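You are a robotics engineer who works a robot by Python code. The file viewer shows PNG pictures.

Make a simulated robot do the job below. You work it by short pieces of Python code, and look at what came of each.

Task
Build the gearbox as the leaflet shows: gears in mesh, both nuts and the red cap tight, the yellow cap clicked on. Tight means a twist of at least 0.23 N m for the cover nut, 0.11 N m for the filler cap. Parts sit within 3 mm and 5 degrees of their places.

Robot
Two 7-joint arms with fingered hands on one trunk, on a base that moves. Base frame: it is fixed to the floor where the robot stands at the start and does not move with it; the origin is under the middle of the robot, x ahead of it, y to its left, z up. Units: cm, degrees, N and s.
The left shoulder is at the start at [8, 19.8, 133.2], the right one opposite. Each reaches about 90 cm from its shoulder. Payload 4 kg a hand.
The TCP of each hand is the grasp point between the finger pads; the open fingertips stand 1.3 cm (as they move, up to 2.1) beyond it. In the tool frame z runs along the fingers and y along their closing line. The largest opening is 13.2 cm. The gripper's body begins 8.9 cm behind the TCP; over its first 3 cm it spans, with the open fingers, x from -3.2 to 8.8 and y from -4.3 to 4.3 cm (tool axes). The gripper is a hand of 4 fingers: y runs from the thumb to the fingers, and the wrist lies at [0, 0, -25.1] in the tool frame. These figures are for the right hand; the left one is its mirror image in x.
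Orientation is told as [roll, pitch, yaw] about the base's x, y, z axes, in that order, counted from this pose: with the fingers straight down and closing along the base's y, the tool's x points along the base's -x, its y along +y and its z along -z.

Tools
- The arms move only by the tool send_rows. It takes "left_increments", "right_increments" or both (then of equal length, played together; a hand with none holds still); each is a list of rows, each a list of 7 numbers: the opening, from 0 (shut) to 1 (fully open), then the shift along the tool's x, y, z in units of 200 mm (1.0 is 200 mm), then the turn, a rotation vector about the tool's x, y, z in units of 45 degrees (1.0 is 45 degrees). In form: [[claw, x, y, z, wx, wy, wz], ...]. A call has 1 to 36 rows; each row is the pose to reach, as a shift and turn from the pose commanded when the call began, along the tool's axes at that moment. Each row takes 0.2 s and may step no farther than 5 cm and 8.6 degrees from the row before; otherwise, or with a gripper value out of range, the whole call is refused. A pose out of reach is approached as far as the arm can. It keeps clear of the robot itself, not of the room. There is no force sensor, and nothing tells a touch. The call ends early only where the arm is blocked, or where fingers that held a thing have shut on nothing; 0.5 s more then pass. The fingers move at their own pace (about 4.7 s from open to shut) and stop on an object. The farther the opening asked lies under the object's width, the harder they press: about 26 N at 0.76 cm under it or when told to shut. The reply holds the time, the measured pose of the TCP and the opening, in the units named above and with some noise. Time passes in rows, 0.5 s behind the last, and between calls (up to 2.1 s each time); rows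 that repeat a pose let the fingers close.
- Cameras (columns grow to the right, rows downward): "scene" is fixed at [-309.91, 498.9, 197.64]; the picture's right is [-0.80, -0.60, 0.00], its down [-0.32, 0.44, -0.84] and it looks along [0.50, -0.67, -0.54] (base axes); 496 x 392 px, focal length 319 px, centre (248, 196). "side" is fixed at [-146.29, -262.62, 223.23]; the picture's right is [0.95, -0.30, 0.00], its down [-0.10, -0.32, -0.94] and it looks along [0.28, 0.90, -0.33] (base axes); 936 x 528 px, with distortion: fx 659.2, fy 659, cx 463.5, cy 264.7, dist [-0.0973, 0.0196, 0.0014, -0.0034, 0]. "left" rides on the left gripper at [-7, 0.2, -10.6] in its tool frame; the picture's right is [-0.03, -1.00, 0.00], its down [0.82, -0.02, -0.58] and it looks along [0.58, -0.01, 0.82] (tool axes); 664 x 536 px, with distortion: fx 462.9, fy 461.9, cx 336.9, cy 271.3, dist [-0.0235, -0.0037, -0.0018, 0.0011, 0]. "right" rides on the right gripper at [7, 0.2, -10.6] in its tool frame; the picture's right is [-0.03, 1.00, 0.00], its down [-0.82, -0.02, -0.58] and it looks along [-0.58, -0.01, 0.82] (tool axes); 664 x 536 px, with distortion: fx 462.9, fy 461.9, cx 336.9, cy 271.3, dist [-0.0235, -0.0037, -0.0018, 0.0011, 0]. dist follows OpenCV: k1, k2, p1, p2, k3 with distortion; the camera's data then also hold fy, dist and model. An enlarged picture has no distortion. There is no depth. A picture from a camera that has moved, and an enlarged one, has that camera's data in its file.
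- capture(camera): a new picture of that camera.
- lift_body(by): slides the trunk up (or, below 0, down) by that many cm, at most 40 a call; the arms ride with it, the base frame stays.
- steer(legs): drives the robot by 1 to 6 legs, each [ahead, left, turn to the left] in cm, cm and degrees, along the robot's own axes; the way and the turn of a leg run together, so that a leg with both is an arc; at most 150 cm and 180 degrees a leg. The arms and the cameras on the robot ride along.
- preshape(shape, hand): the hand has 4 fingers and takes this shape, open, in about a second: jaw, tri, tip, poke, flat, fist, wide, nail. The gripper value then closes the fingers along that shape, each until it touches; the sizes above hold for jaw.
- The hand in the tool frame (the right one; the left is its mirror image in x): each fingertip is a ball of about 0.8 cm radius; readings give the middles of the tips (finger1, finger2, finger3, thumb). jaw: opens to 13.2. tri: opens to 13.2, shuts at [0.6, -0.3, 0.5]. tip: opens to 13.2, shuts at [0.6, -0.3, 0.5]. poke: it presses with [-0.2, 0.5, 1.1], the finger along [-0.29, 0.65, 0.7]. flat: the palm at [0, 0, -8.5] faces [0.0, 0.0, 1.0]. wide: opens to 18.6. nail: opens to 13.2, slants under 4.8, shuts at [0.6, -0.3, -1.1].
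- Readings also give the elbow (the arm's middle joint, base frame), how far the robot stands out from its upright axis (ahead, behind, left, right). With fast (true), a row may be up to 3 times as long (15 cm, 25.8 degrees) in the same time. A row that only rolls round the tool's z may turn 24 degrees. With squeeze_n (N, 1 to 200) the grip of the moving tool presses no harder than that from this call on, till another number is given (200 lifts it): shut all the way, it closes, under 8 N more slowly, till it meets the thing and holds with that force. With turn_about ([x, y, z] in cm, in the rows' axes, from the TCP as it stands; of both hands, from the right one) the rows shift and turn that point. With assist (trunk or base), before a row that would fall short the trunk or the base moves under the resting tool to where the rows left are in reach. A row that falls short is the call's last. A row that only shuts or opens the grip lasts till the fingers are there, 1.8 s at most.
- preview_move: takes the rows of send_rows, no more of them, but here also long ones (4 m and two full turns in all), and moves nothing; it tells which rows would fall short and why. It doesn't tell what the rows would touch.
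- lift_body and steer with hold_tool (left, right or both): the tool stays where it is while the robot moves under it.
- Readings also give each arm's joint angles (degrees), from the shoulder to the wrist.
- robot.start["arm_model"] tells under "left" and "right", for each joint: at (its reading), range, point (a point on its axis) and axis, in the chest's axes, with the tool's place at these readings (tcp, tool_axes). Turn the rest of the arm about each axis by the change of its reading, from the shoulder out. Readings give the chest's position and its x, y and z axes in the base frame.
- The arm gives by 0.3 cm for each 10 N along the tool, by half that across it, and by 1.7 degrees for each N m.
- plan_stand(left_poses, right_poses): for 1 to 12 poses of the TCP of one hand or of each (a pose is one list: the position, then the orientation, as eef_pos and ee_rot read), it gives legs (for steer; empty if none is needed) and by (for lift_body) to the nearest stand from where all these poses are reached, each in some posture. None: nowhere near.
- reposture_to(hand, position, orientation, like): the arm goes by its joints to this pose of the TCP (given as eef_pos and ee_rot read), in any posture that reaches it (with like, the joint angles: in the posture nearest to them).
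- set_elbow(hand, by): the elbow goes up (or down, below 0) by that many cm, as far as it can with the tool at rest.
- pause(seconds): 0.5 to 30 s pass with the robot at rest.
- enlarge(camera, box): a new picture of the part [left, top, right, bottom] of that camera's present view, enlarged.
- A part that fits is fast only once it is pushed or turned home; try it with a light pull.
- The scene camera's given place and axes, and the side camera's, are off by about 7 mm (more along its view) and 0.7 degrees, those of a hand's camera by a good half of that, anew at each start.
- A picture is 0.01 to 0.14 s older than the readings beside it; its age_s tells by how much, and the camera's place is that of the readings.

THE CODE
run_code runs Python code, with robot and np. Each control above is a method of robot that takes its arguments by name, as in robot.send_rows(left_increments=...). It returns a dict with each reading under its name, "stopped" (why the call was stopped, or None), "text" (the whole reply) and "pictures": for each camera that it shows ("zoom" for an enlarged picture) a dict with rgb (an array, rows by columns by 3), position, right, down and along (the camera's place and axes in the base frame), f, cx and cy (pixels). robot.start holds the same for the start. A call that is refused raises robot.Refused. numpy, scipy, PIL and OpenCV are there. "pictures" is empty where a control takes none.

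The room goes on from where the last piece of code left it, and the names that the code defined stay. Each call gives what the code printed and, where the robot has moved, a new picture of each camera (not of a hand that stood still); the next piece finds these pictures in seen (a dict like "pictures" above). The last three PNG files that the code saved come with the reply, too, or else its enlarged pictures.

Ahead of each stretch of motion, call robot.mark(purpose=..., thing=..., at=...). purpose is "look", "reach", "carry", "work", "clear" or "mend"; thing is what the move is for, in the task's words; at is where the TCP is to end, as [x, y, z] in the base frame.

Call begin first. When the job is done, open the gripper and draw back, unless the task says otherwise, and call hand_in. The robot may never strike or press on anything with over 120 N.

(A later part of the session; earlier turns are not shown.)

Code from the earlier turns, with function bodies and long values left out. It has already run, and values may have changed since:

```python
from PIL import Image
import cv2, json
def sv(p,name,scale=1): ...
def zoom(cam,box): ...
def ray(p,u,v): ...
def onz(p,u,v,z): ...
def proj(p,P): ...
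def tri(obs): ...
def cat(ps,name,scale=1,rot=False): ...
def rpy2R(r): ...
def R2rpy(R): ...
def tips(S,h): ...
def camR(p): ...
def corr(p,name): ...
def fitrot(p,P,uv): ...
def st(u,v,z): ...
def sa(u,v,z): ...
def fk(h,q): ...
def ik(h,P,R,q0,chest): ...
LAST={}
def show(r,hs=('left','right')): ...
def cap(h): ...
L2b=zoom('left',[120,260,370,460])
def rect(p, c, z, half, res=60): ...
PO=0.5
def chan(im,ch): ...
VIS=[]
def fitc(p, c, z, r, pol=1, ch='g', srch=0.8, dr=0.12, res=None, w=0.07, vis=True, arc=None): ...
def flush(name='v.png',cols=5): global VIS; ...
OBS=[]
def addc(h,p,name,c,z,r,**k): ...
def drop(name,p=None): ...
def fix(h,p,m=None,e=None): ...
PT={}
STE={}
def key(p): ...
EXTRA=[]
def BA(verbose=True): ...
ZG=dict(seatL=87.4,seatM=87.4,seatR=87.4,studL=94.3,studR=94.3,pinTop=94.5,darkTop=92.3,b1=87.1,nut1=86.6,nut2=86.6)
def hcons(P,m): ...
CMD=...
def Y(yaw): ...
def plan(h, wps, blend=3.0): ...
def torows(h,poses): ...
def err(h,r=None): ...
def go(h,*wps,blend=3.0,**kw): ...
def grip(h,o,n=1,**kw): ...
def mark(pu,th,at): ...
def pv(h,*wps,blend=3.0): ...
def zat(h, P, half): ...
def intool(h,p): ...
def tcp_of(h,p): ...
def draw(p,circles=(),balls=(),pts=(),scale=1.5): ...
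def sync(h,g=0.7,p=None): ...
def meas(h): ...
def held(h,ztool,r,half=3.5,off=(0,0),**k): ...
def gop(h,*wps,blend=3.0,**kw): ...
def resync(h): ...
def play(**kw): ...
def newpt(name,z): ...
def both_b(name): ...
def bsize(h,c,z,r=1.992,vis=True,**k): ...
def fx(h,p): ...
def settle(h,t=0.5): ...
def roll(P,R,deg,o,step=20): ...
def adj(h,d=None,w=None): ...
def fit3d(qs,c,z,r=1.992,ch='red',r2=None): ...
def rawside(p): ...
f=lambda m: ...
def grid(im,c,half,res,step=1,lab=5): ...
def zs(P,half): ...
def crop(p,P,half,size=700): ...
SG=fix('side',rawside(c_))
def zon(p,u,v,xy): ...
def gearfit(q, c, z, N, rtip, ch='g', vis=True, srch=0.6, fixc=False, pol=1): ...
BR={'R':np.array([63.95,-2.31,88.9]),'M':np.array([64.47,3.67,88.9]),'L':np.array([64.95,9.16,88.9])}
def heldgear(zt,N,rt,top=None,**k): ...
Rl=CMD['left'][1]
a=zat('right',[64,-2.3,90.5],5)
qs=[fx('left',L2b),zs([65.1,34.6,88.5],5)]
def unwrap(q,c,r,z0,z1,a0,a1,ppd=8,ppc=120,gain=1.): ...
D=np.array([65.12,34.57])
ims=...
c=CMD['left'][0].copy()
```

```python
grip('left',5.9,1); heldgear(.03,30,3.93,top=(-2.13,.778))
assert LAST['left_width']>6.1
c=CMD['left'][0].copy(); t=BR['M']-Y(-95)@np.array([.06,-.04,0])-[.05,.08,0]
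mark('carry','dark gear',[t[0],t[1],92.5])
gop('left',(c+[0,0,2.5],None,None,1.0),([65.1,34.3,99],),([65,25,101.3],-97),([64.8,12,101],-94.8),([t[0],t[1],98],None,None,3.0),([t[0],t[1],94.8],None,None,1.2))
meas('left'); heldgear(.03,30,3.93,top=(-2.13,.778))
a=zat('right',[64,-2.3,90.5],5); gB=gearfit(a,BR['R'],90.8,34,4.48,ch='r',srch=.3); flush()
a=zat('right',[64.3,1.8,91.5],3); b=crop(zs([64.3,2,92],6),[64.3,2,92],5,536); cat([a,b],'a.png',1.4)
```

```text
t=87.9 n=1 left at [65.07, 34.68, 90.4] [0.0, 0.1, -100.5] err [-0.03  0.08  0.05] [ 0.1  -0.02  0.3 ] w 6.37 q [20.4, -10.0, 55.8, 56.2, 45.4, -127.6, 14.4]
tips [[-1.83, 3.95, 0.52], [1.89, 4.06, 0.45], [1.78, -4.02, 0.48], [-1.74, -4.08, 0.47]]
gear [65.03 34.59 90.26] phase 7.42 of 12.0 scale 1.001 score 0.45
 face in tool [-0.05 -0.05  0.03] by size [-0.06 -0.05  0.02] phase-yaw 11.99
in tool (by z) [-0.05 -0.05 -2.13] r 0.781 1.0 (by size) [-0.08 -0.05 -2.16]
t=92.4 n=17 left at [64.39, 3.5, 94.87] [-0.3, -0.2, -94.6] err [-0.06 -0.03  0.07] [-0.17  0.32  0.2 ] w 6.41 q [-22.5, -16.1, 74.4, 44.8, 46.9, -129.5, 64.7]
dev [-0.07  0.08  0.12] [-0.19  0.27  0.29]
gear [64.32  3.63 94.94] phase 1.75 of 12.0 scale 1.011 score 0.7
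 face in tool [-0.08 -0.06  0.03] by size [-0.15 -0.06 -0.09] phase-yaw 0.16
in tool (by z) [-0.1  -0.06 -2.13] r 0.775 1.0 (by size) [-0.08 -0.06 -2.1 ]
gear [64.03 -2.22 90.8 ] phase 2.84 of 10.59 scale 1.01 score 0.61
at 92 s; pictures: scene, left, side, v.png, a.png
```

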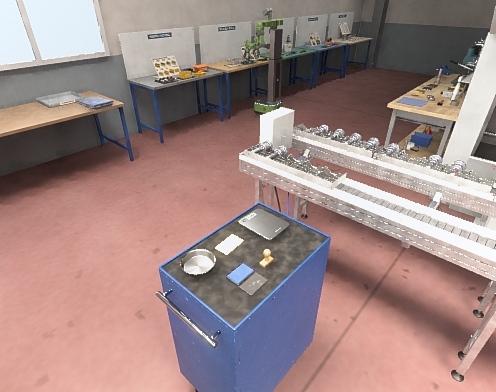

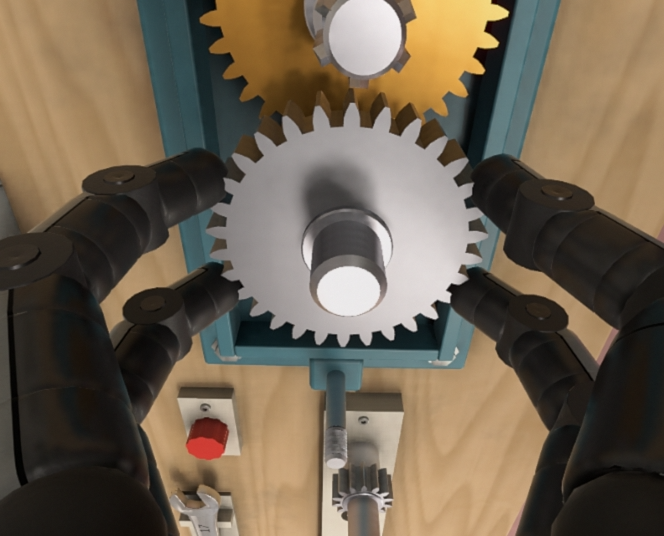

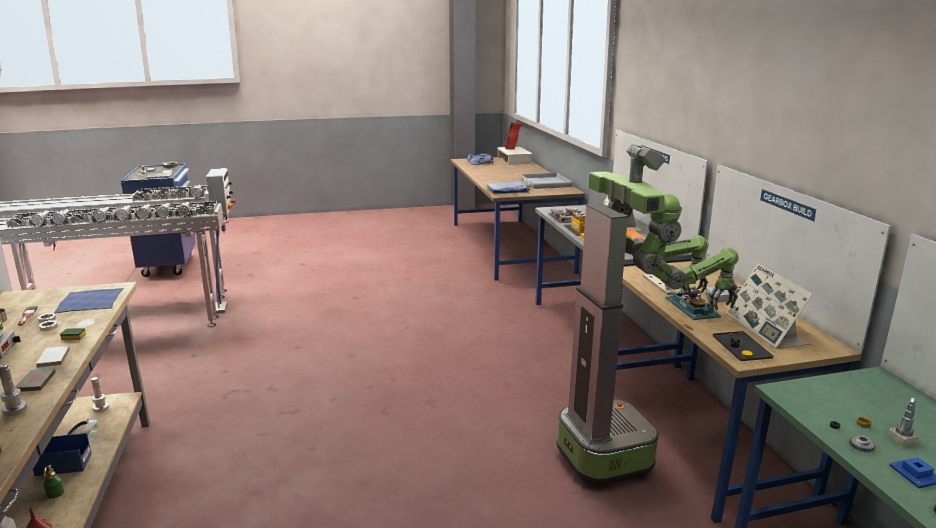

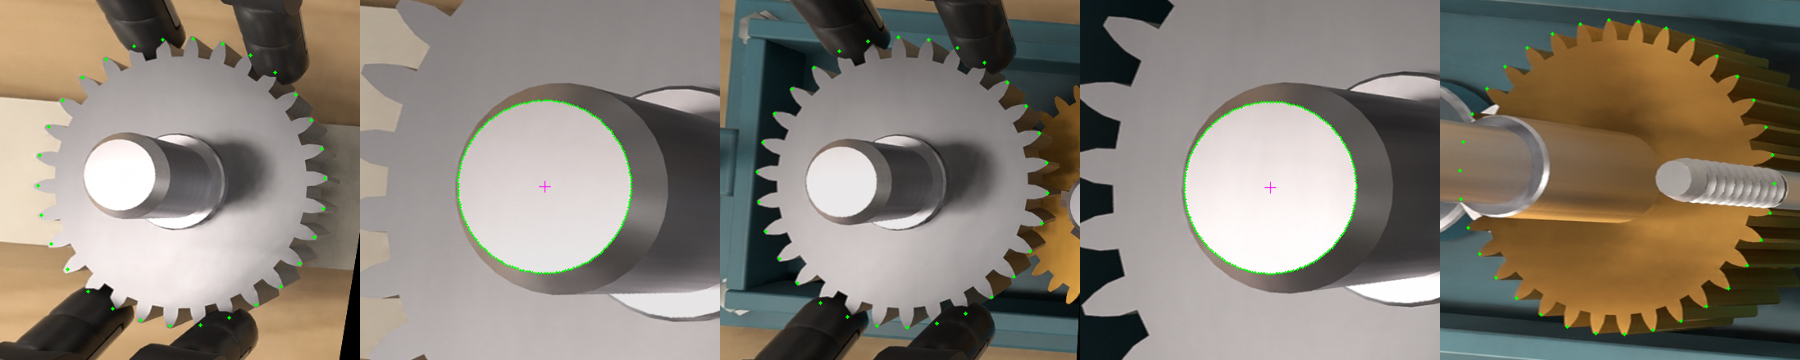

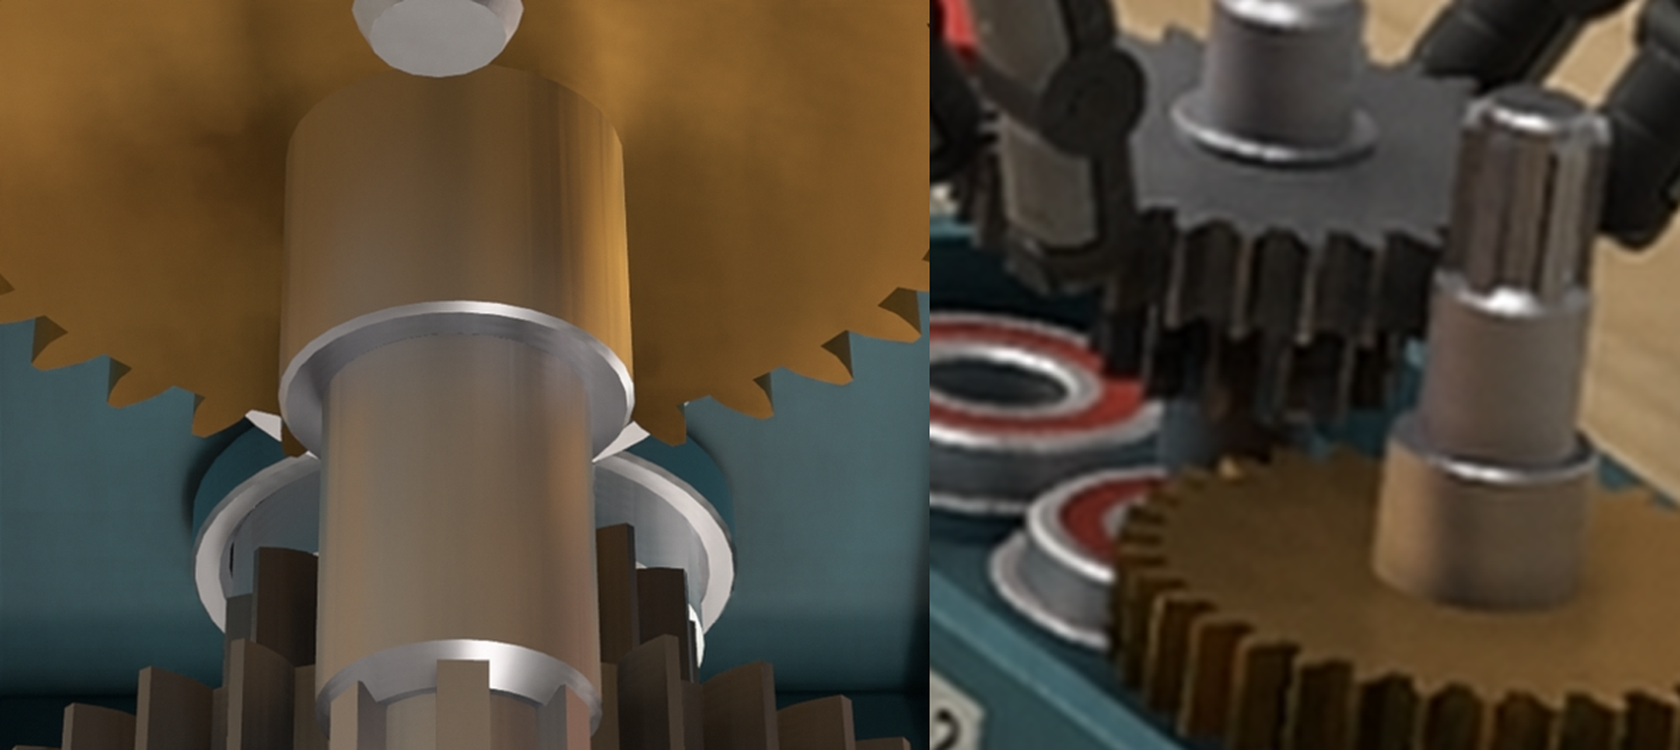

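```python
p=cap('left'); P_,R_=tcp_of('left',p); hd=P_+R_@[-.09,-.06,-2.12]; newpt('hd',hd[2]); newpt('brTop',97.43)
addc('left',zat('left',hd,2),'hd',hd,hd[2],.778,pol=0,srch=.3,dr=.03)
addc('left',zat('left',PT['studL'],1.5),'studL',PT['studL'],PT['studL'][2],.398,pol=0,srch=.3,dr=.03)
addc('left',zat('left',[63.95,-2.3,97.43],1.5),'brTop',BR['R'],97.43,.605,pol=0,srch=.4,dr=.05)
EXTRA.append(lambda P,m:(P['brTop'][2]-97.43)/.06)
EXTRA.append(lambda P,m,z=hd[2]:(P['hd'][2]-z)/.08)
BA(['hd','brTop','studL','studR','seatR','seatM','seatL']); print(STE[key(p)])
q=fx('left',zat('left',[64,0,90.8],5)); gearfit(q,BR['R'],90.8,34,4.48,ch='r',srch=.3)
SPL0=fx('left',zat('left',[63.95,-2.3,97.2],1.3)); VIS.append(cv2.resize(rect(SPL0,PT['brTop'],97.1,1.3,150),(360,360)))
flush()
```

```text
hd [64.33  3.63 97.1 ] 0.776 1.0
studL [65.23 14.56 94.58] 0.486 0.26
brTop [63.84 -2.11 97.43] 0.616 0.84
mount L [-0.3   0.25 -0.52 -0.18  0.04  0.01] [0.1  0.1  0.12 0.15 0.18 0.17]
mount R [ 0.41  0.17 -0.04  0.51  0.09 -0.34] [0.07 0.07 0.08 0.1  0.11 0.09]
  brTop [63.97 -2.04 97.43] r 0.62 res [0.]
  hd [64.46  3.73 97.1 ] r 0.781 res [0.]
  seatL [64.9   9.19 88.14] r 2.735 res [0.01 0.03 0.01 0.02 0.02]
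  seatM [64.42  3.68 88.14] r 2.73 res [0.03 0.02 0.01 0.  ]
  seatR [63.92 -2.3  88.14] r 2.744 res [0.02 0.01 0.02 0.01 0.  ]
  studL [65.37 14.72 94.57] r 0.405 res [0.01 0.01 0.01 0.01 0.01 0.01 0.01 0.01]
  studR [63.32 -9.37 94.57] r 0.408 res [0.02 0.02 0.  ]
[ 0.04  0.02  0.02  0.01 -0.01 -0.01]
gear [63.94 -2.03 90.8 ] phase 3.37 of 10.59 scale 1.017 score 0.26
at 92 s; pictures: v.png
```

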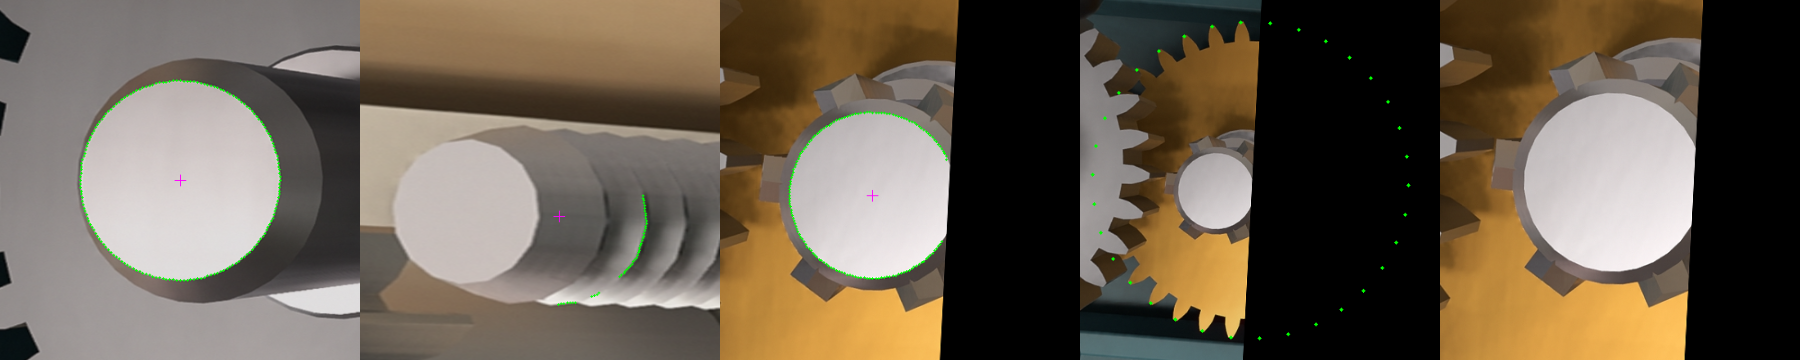

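```python
addc('left',zat('left',PT['studL'],1.5),'studL',PT['studL']+[0,.7,0],PT['studL'][2],.405,pol=0,srch=.3,dr=.04)
ZG['brFace']=90.8
def addg(h,q,name,c,z,N,rt,**k):
    C,ph,kk=gearfit(q,c,z,N,rt,**k); raw=q.get('raw',q); drop(name,q); OBS.append((h,{a:b for a,b in raw.items() if a!='rgb'},name,proj(q,C)[0],None)); return C,ph
EXTRA.append(lambda P,m:(P['brTop']-P['seatR'])[:2]/.08)
EXTRA.append(lambda P,m:np.array([np.linalg.norm(P['seatM']-P['seatR'])-6,np.linalg.norm(P['seatM']-P['seatL'])-5.5])/.02)
BA(['hd','brTop','studL','studR','seatR','seatM','seatL','pinTop','darkTop']); print(STE[key(p)],P_,LAST['left_eef_pos'])
q=fx('left',zat('left',[64.35,25.7,90.6],3)); gearfit(q,PT['pinTop'],90.6,14,1.98,srch=.6)
flush()
```

```text
studL [65.34 15.18 94.57] 0.406 0.71
mount L [-0.36  0.13 -0.52 -0.19  0.12  0.18] [0.09 0.09 0.11 0.14 0.16 0.17]
mount R [ 0.36  0.19 -0.01  0.48  0.17 -0.31] [0.06 0.07 0.07 0.1  0.11 0.09]
  brTop [64.01 -2.24 97.43] r 0.609 res [0.01]
  darkTop [65.14 34.75 92.4 ] r 0.781 res [0.   0.01 0.01 0.01 0.  ]
  hd [64.51  3.43 97.1 ] r 0.768 res [0.]
  pinTop [64.38 25.8  94.69] r 0.779 res [0.01 0.01 0.   0.   0.01 0.  ]
  seatL [64.96  9.21 88.14] r 2.729 res [0.01 0.02 0.02 0.02 0.03]
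  seatM [64.48  3.72 88.14] r 2.725 res [0.03 0.03 0.01 0.  ]
  seatR [63.97 -2.26 88.14] r 2.741 res [0.02 0.02 0.02 0.01 0.  ]
  studL [65.45 14.77 94.57] r 0.399 res [0.01 0.01 0.01 0.02 0.   0.01 0.01 0.02]
  studR [63.35 -9.36 94.57] r 0.408 res [0.02 0.02 0.  ]
[ 0.04 -0.06 -0.07 -0.02 -0.01 -0.02] [64.39  3.71 94.97] [64.39, 3.5, 94.87]
gear [64.31 25.68 90.6 ] phase 7.66 of 25.71 scale 1.007 score 0.51
at 92 s; pictures: v.png
```

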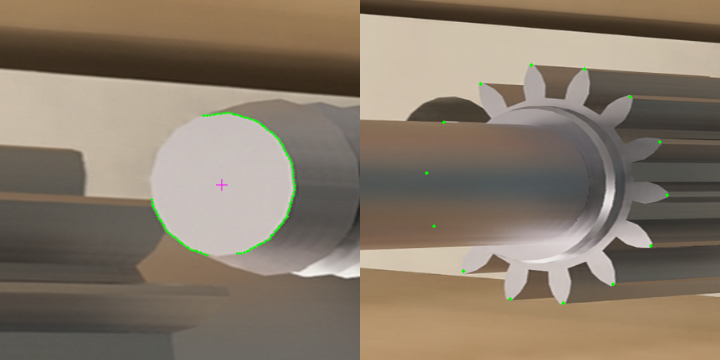

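```python
EXTRA.pop(-3); drop('hd'); BA([])
for k,n in (('R','seatR'),('M','seatM'),('L','seatL')): BR[k]=np.r_[PT[n][:2],88.9]
c=CMD['left'][0].copy(); t=c+[-.03,.17,0]
go('left',(t+[0,0,-.25],None,None,.25),(t+[0,0,-1.3],None,None,.3),blend=1.5)
d,w=meas('left'); hg=heldgear(.03,30,3.95,top=(-2.13,.781)); VIS.clear()
b=crop(zs([64.3,2,92],6),[64.3,2,92],5,700); sv(b,'a.png')
```

```text
mount L [-0.36  0.13 -0.52 -0.19  0.12  0.18] [0.09 0.09 0.11 0.14 0.16 0.17]
mount R [ 0.36  0.19 -0.01  0.48  0.17 -0.31] [0.06 0.07 0.07 0.1  0.11 0.09]
t=94.1 n=6 left at [64.36, 3.7, 93.53] [-0.3, -0.2, -94.6] err [-0.06  0.    0.03] [-0.17  0.32  0.2 ] w 6.41 q [-22.4, -16.0, 72.4, 45.3, 45.4, -127.1, 63.0]
dev [-0.11  0.05  0.07] [-0.16  0.31  0.22]
gear [64.34  3.65 93.58] phase 1.47 of 12.0 scale 1.006 score 0.7
 face in tool [-0.14  0.07  0.03] by size [-0.18  0.08 -0.04] phase-yaw 0.02
in tool (by z) [-0.17  0.08 -2.13] r 0.773 1.0 (by size) [-0.1   0.08 -2.04]
at 94 s; pictures: scene, left, side, a.png
```

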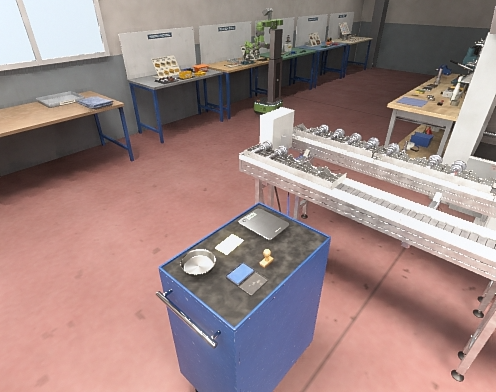

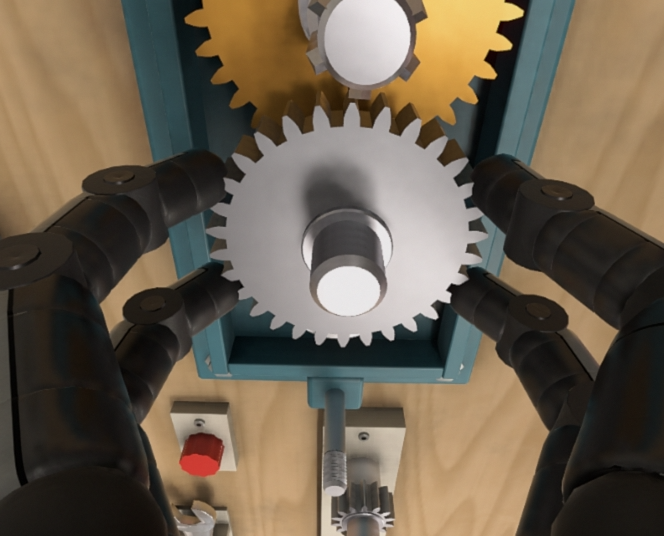

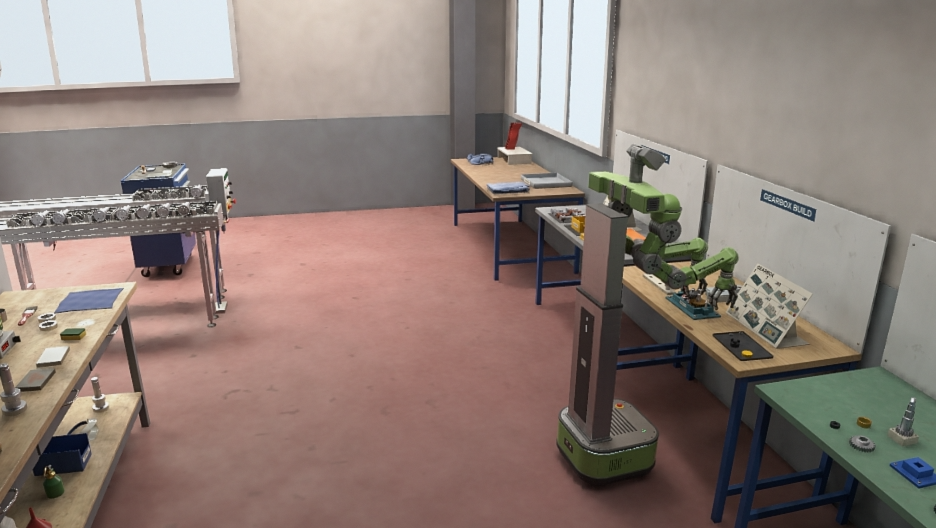

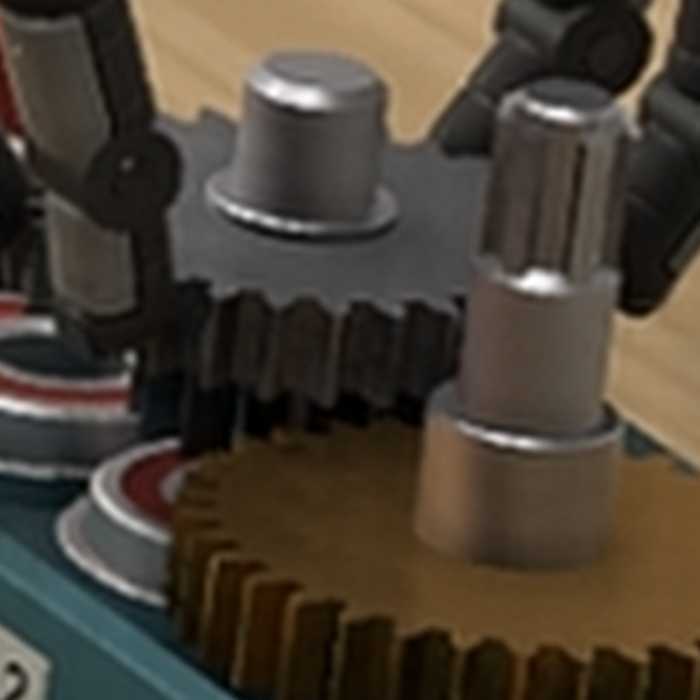

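```python
c=CMD['left'][0].copy()
go('left',(c+[.04,.03,-1.2],None,None,.35),blend=1.5)
d,w=meas('left'); hg=heldgear(.03,30,3.95,top=(-2.08,.781)); VIS.clear()
assert d[2]<.4 and abs(hg[0][0]+.14)<.25
c=CMD['left'][0].copy(); Rl=CMD['left'][1]
mark('clear','dark gear',c+[0,0,6])
play(left=[(c+[0,0,.1],Rl,8.2)]*4); meas('left')
heldgear(.03,30,3.95,top=(-2.08,.781))
gD=gearfit(zat('left',[64.48,3.72,92.5],5.5),BR['M'],92.5,30,3.95,srch=.3); gearfit(zat('right',[64.48,3.72,92.5],5),BR['M'],92.5,30,3.95,srch=.4,ch='b')
flush()
```

```text
t=95.6 n=5 left at [64.37, 3.71, 92.62] [-0.3, -0.2, -94.6] err [-0.09 -0.02  0.32] [-0.17  0.32  0.2 ] w 6.41 q [-22.3, -15.3, 70.6, 45.2, 44.2, -125.2, 61.7]
dev [-0.06 -0.02  0.29] [-0.23  0.27  0.26]
gear [64.49  3.6  92.53] phase 1.56 of 12.0 scale 1.011 score 0.67
 face in tool [-0.11  0.06  0.03] by size [-0.18  0.06 -0.09] phase-yaw 0.04
in tool (by z) [-0.1   0.07 -2.08] r 0.782 1.0 (by size) [-0.11  0.07 -2.09]
t=96.9 n=4 left at [64.4, 3.76, 92.52] [-0.2, -0.2, -94.6] err [-0.06  0.03  0.12] [-0.18  0.22  0.2 ] w 8.11 q [-22.3, -15.3, 70.5, 45.2, 44.1, -125.0, 61.6]
dev [-0.02  0.02  0.06] [-0.24  0.21  0.23]
gear [64.53  3.68 92.36] phase 1.51 of 12.0 scale 1.022 score 0.75
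 face in tool [-0.06  0.04  0.03] by size [-0.21  0.05 -0.21] phase-yaw 0.05
in tool (by z) [-0.03  0.05 -2.08] r 0.792 1.0 (by size) [-0.12  0.05 -2.2 ]
gear [64.53  3.59 92.5 ] phase 1.52 of 12.0 scale 1.009 score 0.75
gear [64.55  3.85 92.5 ] phase 1.3 of 12.0 scale 1.018 score 0.33
at 97 s; pictures: scene, left, side, v.png
```

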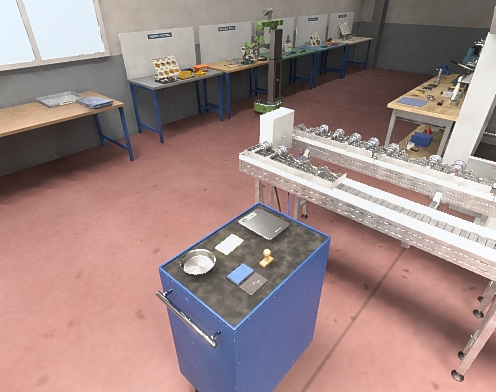

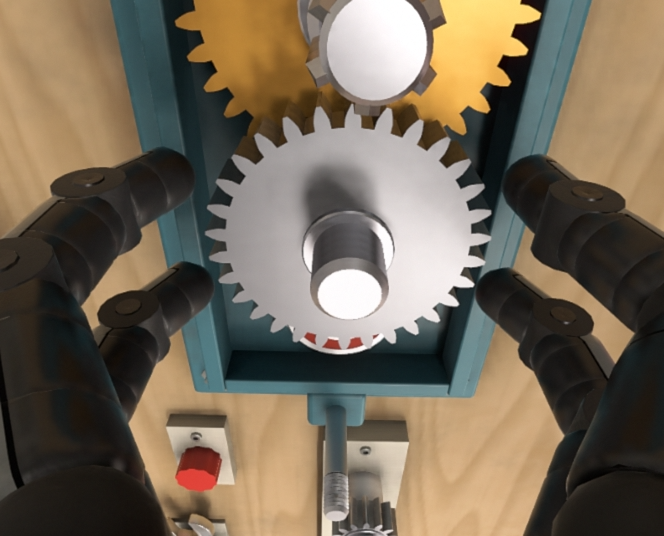

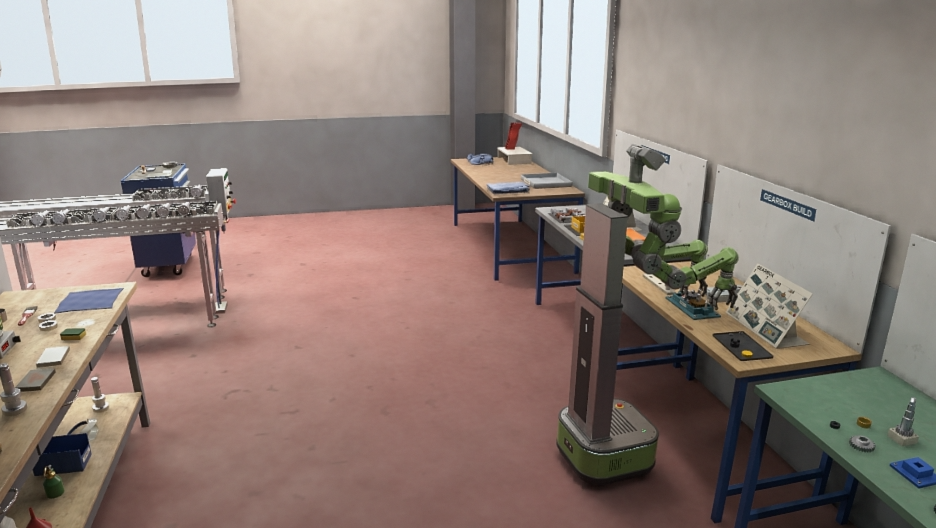

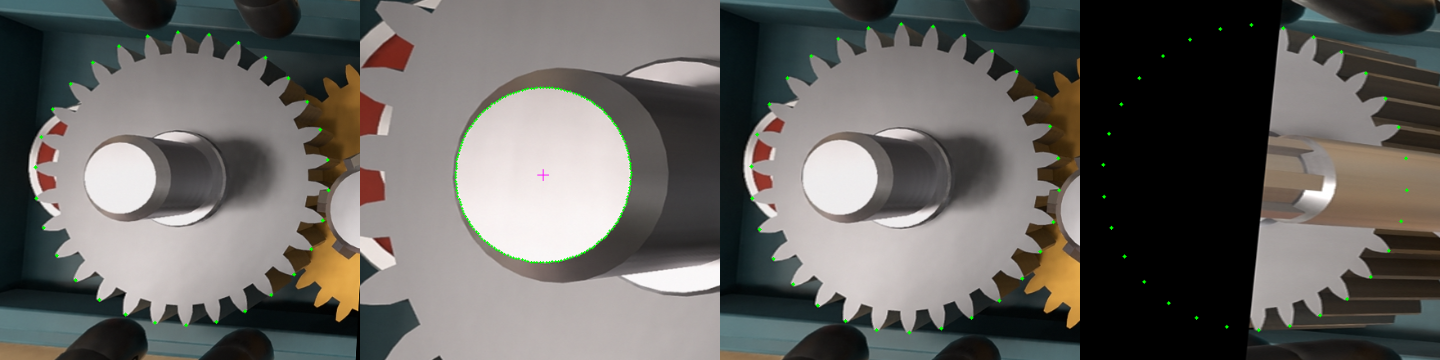

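```python
adj('left',d=np.array([-.04,.02,.06]),w=np.array([-.12,.15,.1]))
c=CMD['left'][0].copy(); PN=np.array([64.37,25.76,93.6]); YP=-106.7; t=PN-Y(YP)@[-1.8,0,0]
mark('reach','pinion',t)
gop('left',(c+[0,.3,3],None,8.2,1.8),([64.7,9,97.8],None,3.4),([t[0],t[1]-.5,97.8],YP,None,3.5),([t[0],t[1],96.4],None,None,1.2))
meas('left'); print(LAST['left_fingertips'])
addc('left',zat('left',PT['pinTop'],2),'pinTop',PT['pinTop'],PT['pinTop'][2],.78,pol=0,srch=.4,dr=.04)
held('left',1.75,.78,half=2,off=(-1.8,0),pol=0,srch=.4,dr=.04)
gearfit(zat('left',[64.37,25.76,90.6],3),PN,90.6,14,1.98,srch=.3); flush()
```

```text
t=100.0 n=11 left at [64.82, 27.44, 96.37] [-0.1, 0.3, -106.3] err [-0.07 -0.04 -0.03] [0.32 0.01 0.4 ] w 3.43 q [10.8, -21.0, 75.6, 52.4, 51.0, -136.1, 23.9]
dev [-0.07 -0.02 -0.08] [0.2  0.   0.42]
[[-1.81, 2.3, 0.46], [1.8, 2.52, 0.53], [1.82, -2.53, 0.63], [-1.92, -2.56, 0.43]]
pinTop [64.36 25.63 94.69] 0.774 1.0
in tool (by z) [-1.84  0.07  1.75] r 0.785 1.0 (by size) [-1.87  0.07  1.66]
gear [64.32 25.59 90.6 ] phase 8.06 of 25.71 scale 0.992 score 0.56
at 100 s; pictures: scene, left, side, v.png
```

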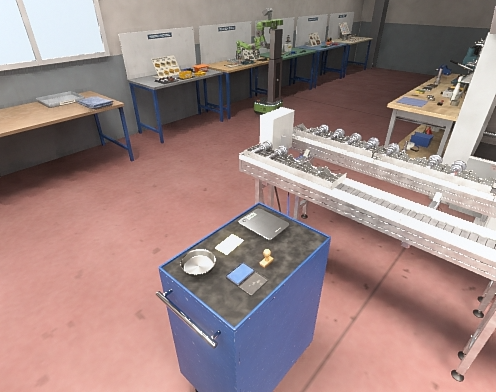

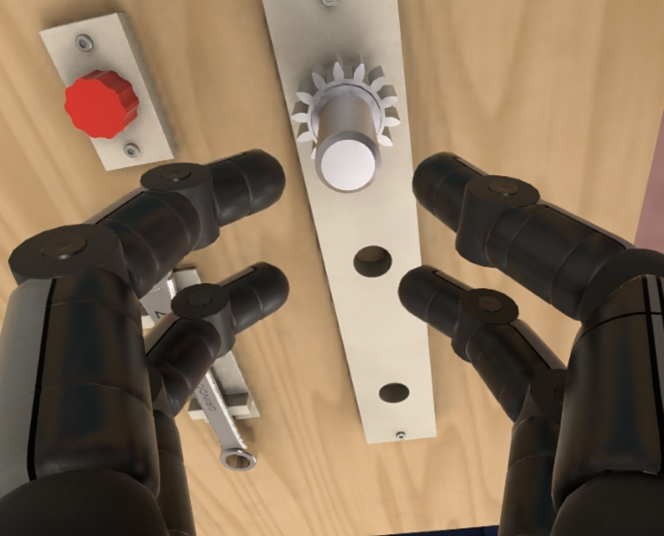

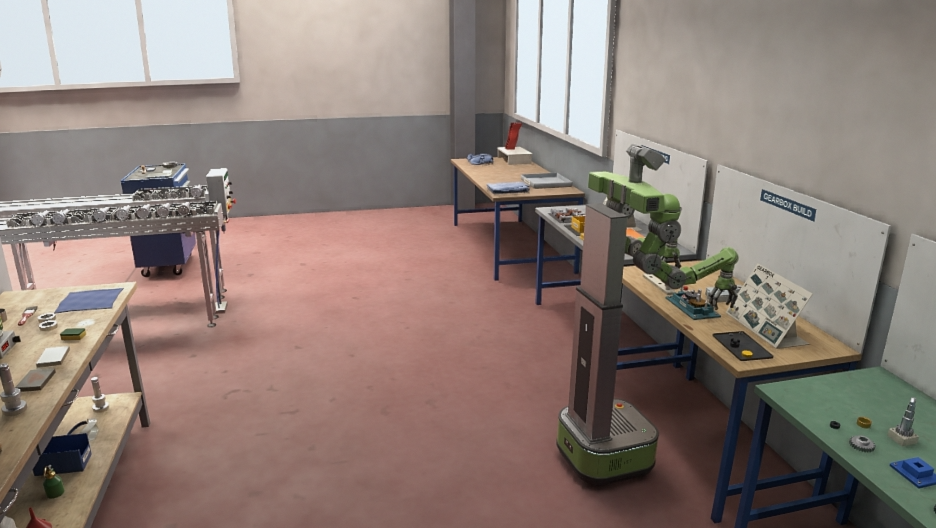

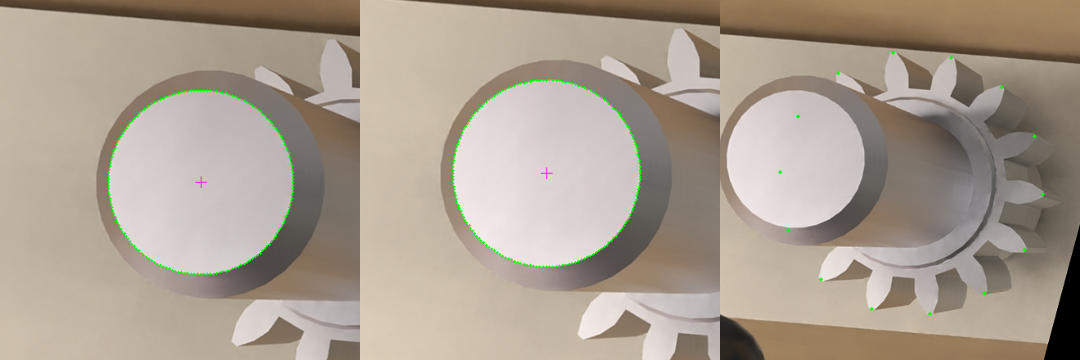

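```python
L5red=zat('left',[73.3,22,88],3)
c=CMD['left'][0].copy()
go('left',([c[0],c[1],93.65],None,3.4,.9),blend=1.5)
grip('left',0.8,2,squeeze_n=26); meas('left')
def heldpin(ztop=-1.08):
    p=cap('left'); P_,R_=tcp_of('left',p); a=held('left',ztop,.779,half=2,off=(-1.85,0),pol=0,srch=.5,dr=.08)[1]
    c=P_+R_@[-1.85,0,a[2]+4.13]; C,ph,k=gearfit(zat('left',c,3),c,c[2],14,1.98,srch=.5); b=R_.T@(C-P_); bot=a+(b-a)*9.2/4.13
    print('face',b,'bottom',bot,'phase-yaw',round((ph-R2rpy(R_)[2])%(360/14),2),'base top',P_+R_@a,'base bottom',P_+R_@bot); return a,b
heldpin(); flush()
```

```text
t=101.2 n=4 left at [64.85, 27.52, 93.63] [-0.2, 0.3, -106.3] err [-0.04  0.04 -0.02] [0.34 0.11 0.4 ] w 3.43 q [10.9, -20.0, 70.7, 53.4, 47.4, -130.9, 20.3]
t=102.9 n=2 left at [64.67, 27.48, 93.55] [-0.2, 0.3, -106.3] err [-0.22 -0.   -0.1 ] [0.34 0.11 0.4 ] w 1.57 q [10.8, -20.1, 70.6, 53.5, 47.3, -130.7, 20.2]
tips [[-1.78, 1.44, 0.35], [1.72, 0.46, 0.03], [1.82, -0.48, 0.07], [-1.87, -1.42, 0.47]]
dev [-0.07  0.07 -0.13] [0.26 0.05 0.39]
in tool (by z) [-1.83  0.12 -1.08] r 0.789 1.0 (by size) [-1.89  0.13 -1.2 ]
gear [64.49 25.72 90.56] phase 8.39 of 25.71 scale 0.991 score 0.37
face [-1.97  0.09  2.93] bottom [-2.06  0.03  8.  ] phase-yaw 11.85 base top [64.55 25.77 94.69] base bottom [64.41 25.67 85.49]
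at 103 s; pictures: scene, left, side, v.png
```

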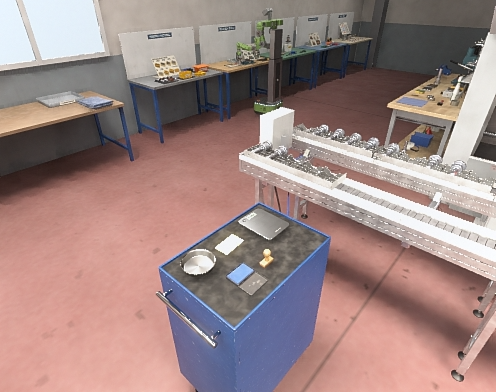

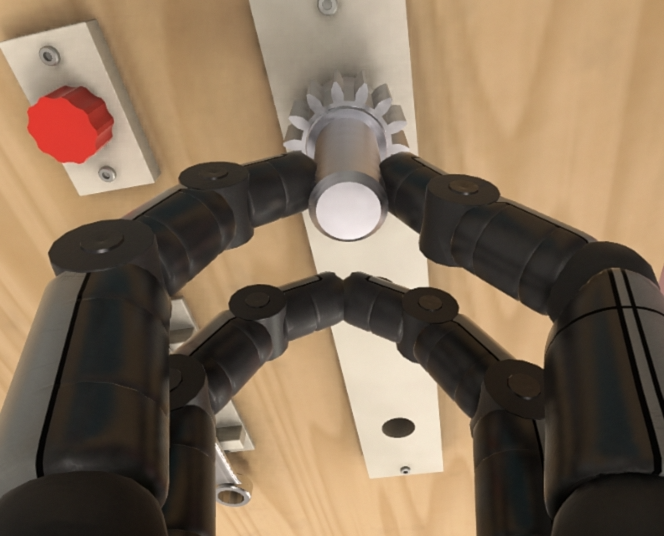

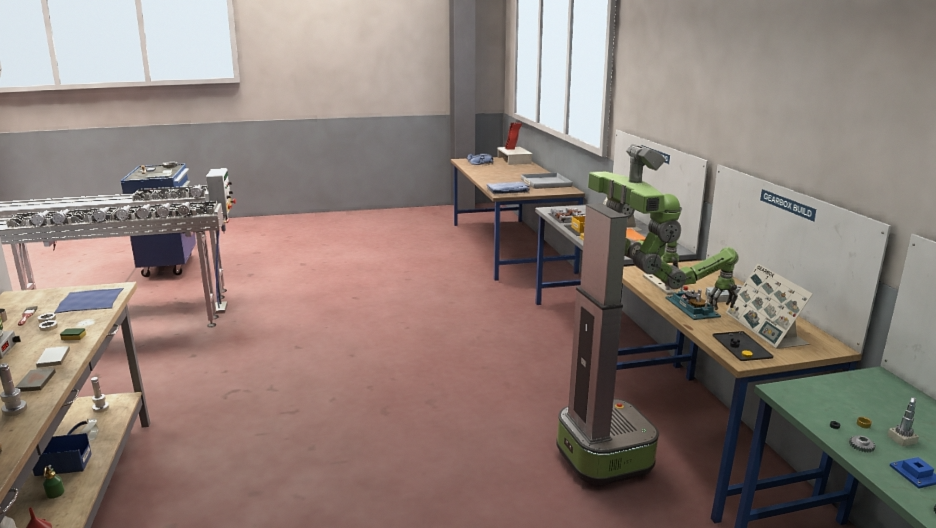

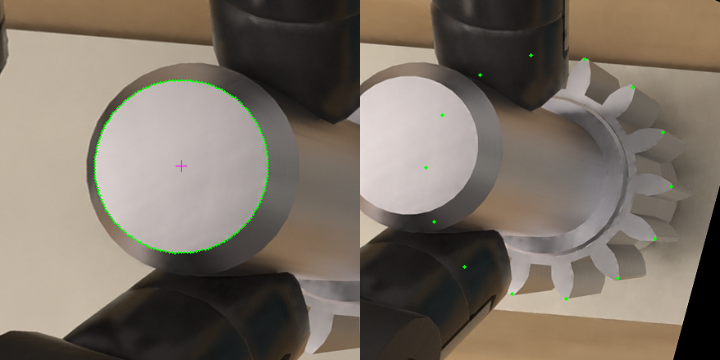

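```python
L6red=zat('left',[73.3,22,88],3)
adj('left',d=np.array([-.05,.03,-.06]))
c=CMD['left'][0].copy(); t=BR['L']-Y(-95)@np.array([-1.95,.08,0])
mark('carry','pinion',[t[0],t[1],95.7])
gop('left',(c+[0,0,2.2],None,None,.8),([66,25.5,99.5],None,None,2.0),([70,18,100.5],-101,None,2.2),([69.3,13.8,100.5],-97,None,2.2),([t[0],t[1]+.1,100.3],-95.2,None,1.6),([t[0],t[1]+.1,99.7],None,None,.6))
meas('left'); print(LAST['left_fingertips']); a,b=heldpin(-1.15); flush()
sv(crop(zs([64.9,9.2,94],6),[64.9,9.2,94.5],7.5,800),'a.png')
```

```text
t=107.3 n=17 left at [65.04, 11.18, 99.61] [0.0, 0.4, -95.5] err [-0.01 -0.08 -0.09] [ 0.4  -0.04 -0.3 ] w 1.57 q [-12.6, -23.1, 89.1, 41.3, 51.2, -136.7, 58.5]
dev [ 0.02 -0.06 -0.08] [ 0.37 -0.02 -0.22]
[[-1.78, 1.44, 0.35], [1.72, 0.46, 0.03], [1.82, -0.48, 0.07], [-1.87, -1.42, 0.47]]
in tool (by z) [-1.87  0.13 -1.15] r 0.782 1.0 (by size) [-1.89  0.13 -1.19]
gear [65.02  9.25 96.67] phase 19.14 of 25.71 scale 0.992 score 0.41
face [-1.98  0.09  2.94] bottom [-2.08  0.04  8.  ] phase-yaw 11.62 base top [ 65.07   9.31 100.8 ] base bottom [64.95  9.18 91.6 ]
at 107 s; pictures: scene, left, side, v.png, a.png
```

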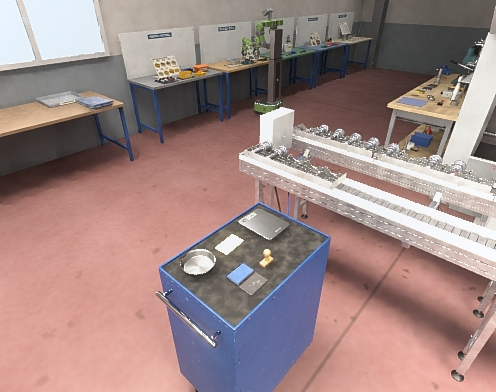

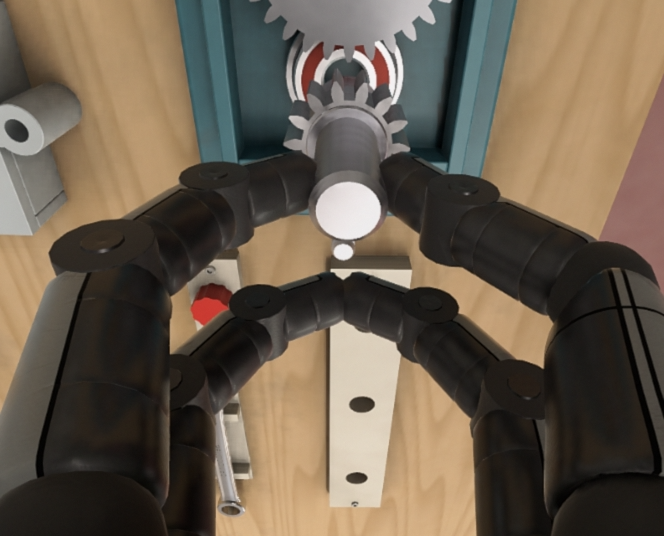

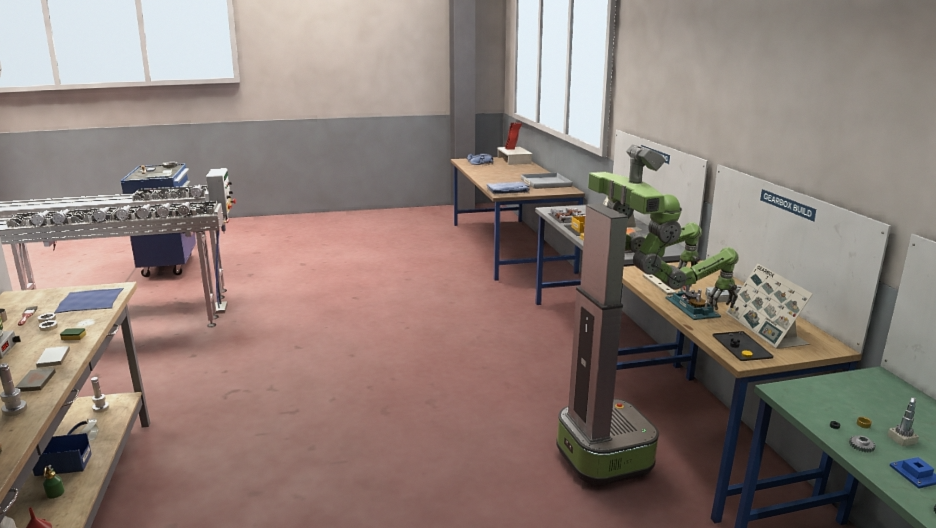

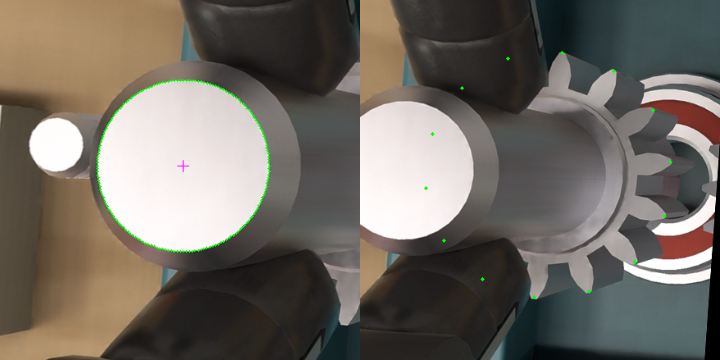

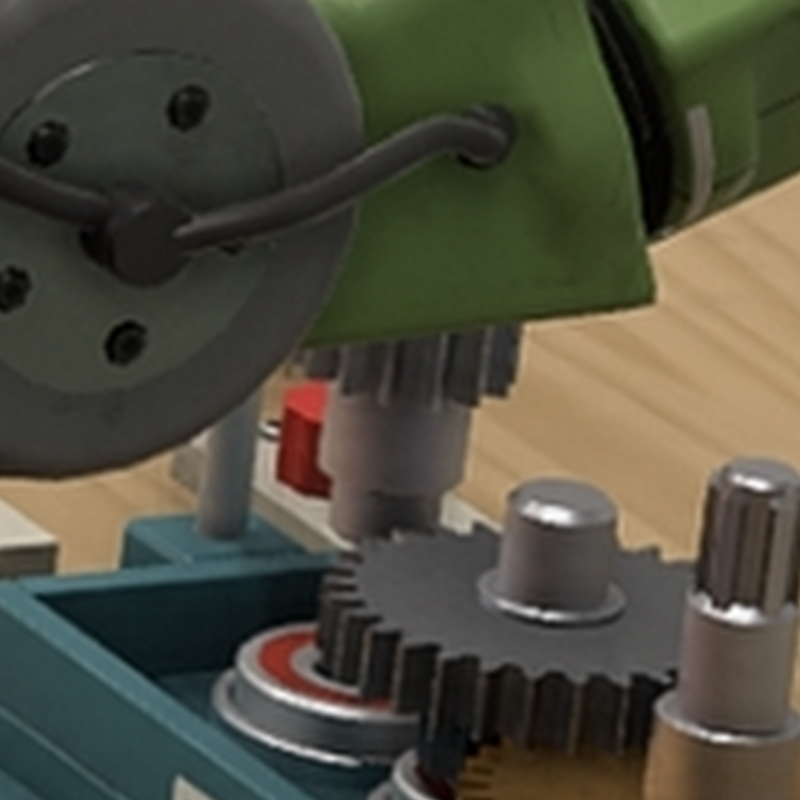

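```python
q=zat('left',BR['L'],3.3); A=fitc(q,BR['L'],88.9,1.98,ch='red',dr=.02,srch=.4); print(A)
B=fitc(zat('left',PT['studL'],1.5),PT['studL'],PT['studL'][2],.4,pol=0,srch=.4,dr=.03); print(B)
gearfit(zat('left',[64.7,6.5,92.5],4),BR['M'],92.55,30,3.97,srch=.2); flush()
LEAR=zat('left',[80.5,10,88],3)
e=(A[0]-BR['L']+B[0]-PT['studL'])/2; sh=BR['L']+e-np.array([64.97,9.2,0]); sh[2]=0; print(e,sh)
assert np.linalg.norm(sh)<.25
c=CMD['left'][0].copy(); t=c+sh
go('left',(t+[0,0,-2],-94.8,None,.7),(t+[0,0,-3.1],None,None,.3),blend=1.5)
d,w=meas('left'); a,b=heldpin(-1.15); VIS.clear()
```

```text
(array([64.91,  9.21, 88.9 ]), np.float64(1.977080457988421), np.float64(0.39))
(array([65.42, 14.58, 94.57]), np.float64(0.39563166139477657), np.float64(1.0))
gear [64.47  3.69 92.55] phase 2.01 of 12.0 scale 0.999 score 0.17
[-0.04 -0.09  0.  ] [-0.05 -0.08  0.  ]
t=109.6 n=8 left at [65.03, 11.19, 96.65] [0.2, 0.2, -94.9] err [0.02 0.01 0.05] [ 0.18 -0.22 -0.1 ] w 1.57 q [-12.4, -22.0, 80.7, 47.0, 49.1, -133.4, 56.7]
dev [ 0.05  0.07 -0.01] [ 0.16 -0.22 -0.04]
in tool (by z) [-1.8   0.13 -1.15] r 0.779 1.0 (by size) [-1.8   0.13 -1.15]
gear [65.03  9.37 93.55] phase 17.7 of 25.71 scale 0.997 score 0.46
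face [-1.95  0.09  2.98] bottom [-2.13  0.05  8.05] phase-yaw 9.63 base top [65.06  9.5  97.68] base bottom [65.    9.21 88.48]
at 110 s; pictures: scene, left, side, v.png
```

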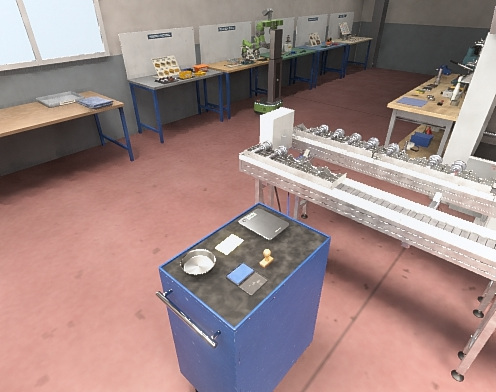

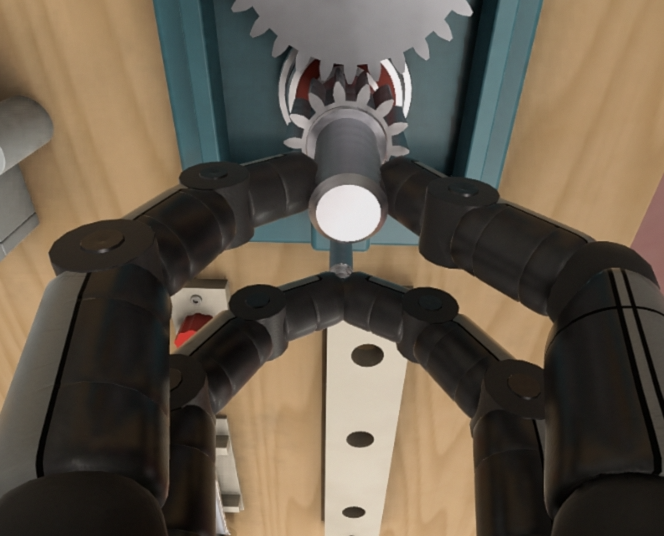

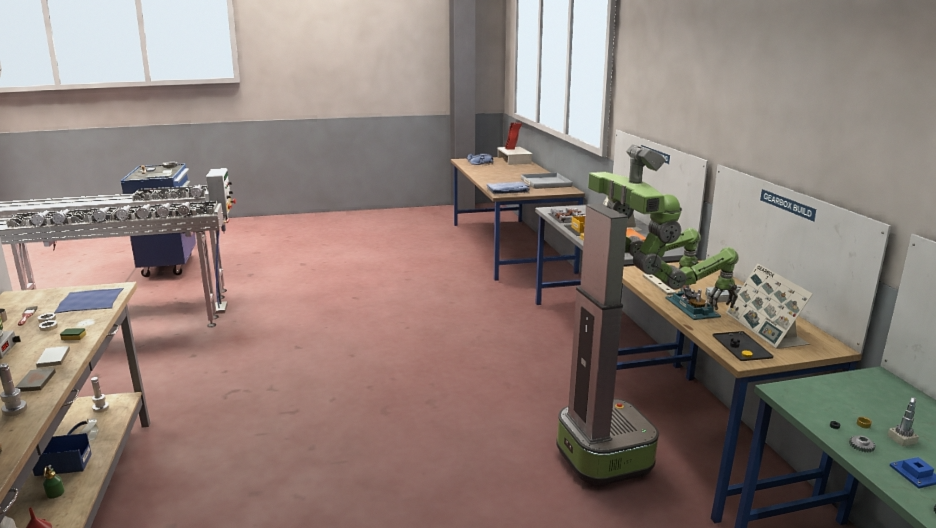

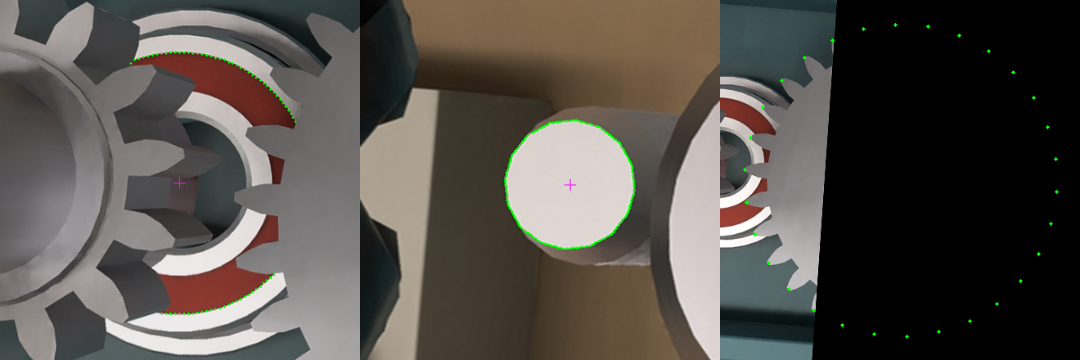

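```python
c=CMD['left'][0].copy()
go('left',(c+[-.08,-.17,-.3],None,None,.25),(c+[-.08,-.19,-1.0],None,None,.3),blend=1.5)
d,w=meas('left'); a,b=heldpin(-1.15); VIS.clear()
assert d[2]<.35 and a[2]>-1.5
c=CMD['left'][0].copy(); Rl=CMD['left'][1]
mark('clear','pinion',c+[0,0,6])
play(left=[(c,Rl,4.0)]*2); meas('left'); heldpin(-1.15)
gearfit(zat('left',[64.96,9.2,92.65],3),BR['L'],92.65,14,1.98,srch=.3)
flush(); sv(zat('left',[64.9,8,92.6],3.5),'a.png',1.4)
```

```text
t=111.1 n=5 left at [64.97, 10.8, 95.83] [0.2, 0.2, -94.9] err [ 0.04 -0.19  0.23] [ 0.18 -0.22 -0.1 ] w 1.57 q [-12.9, -21.5, 79.1, 47.0, 47.9, -131.7, 56.1]
dev [ 0.   -0.17  0.23] [ 0.13 -0.17 -0.1 ]
in tool (by z) [-1.88  0.12 -1.15] r 0.79 1.0 (by size) [-1.96  0.12 -1.29]
gear [64.83  8.94 92.98] phase 19.11 of 25.71 scale 0.988 score 0.38
face [-1.91  0.09  2.84] bottom [-1.85  0.06  7.91] phase-yaw 11.14 base top [64.84  8.88 97.11] base bottom [64.81  9.01 87.91]
t=112.7 n=2 left at [64.92, 10.77, 95.63] [0.1, 0.1, -94.9] err [-0.01 -0.22  0.03] [ 0.09 -0.11 -0.1 ] w 3.93 q [-12.9, -21.6, 79.1, 47.1, 47.9, -131.6, 56.0]
dev [-0.03 -0.19  0.1 ] [ 0.06 -0.09 -0.09]
in tool (by z) [-1.68  0.14 -1.15] r 0.788 1.0 (by size) [-1.75  0.15 -1.27]
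gear [64.83  9.03 92.9 ] phase 19.48 of 25.71 scale 0.991 score 0.55
face [-1.8   0.11  2.86] bottom [-1.87  0.07  7.93] phase-yaw 11.49 base top [64.87  9.08 97.03] base bottom [64.8   8.97 87.83]
gear [64.84  9.13 92.65] phase 19.49 of 25.71 scale 1.014 score 0.55
at 113 s; pictures: scene, left, side, v.png, a.png
```

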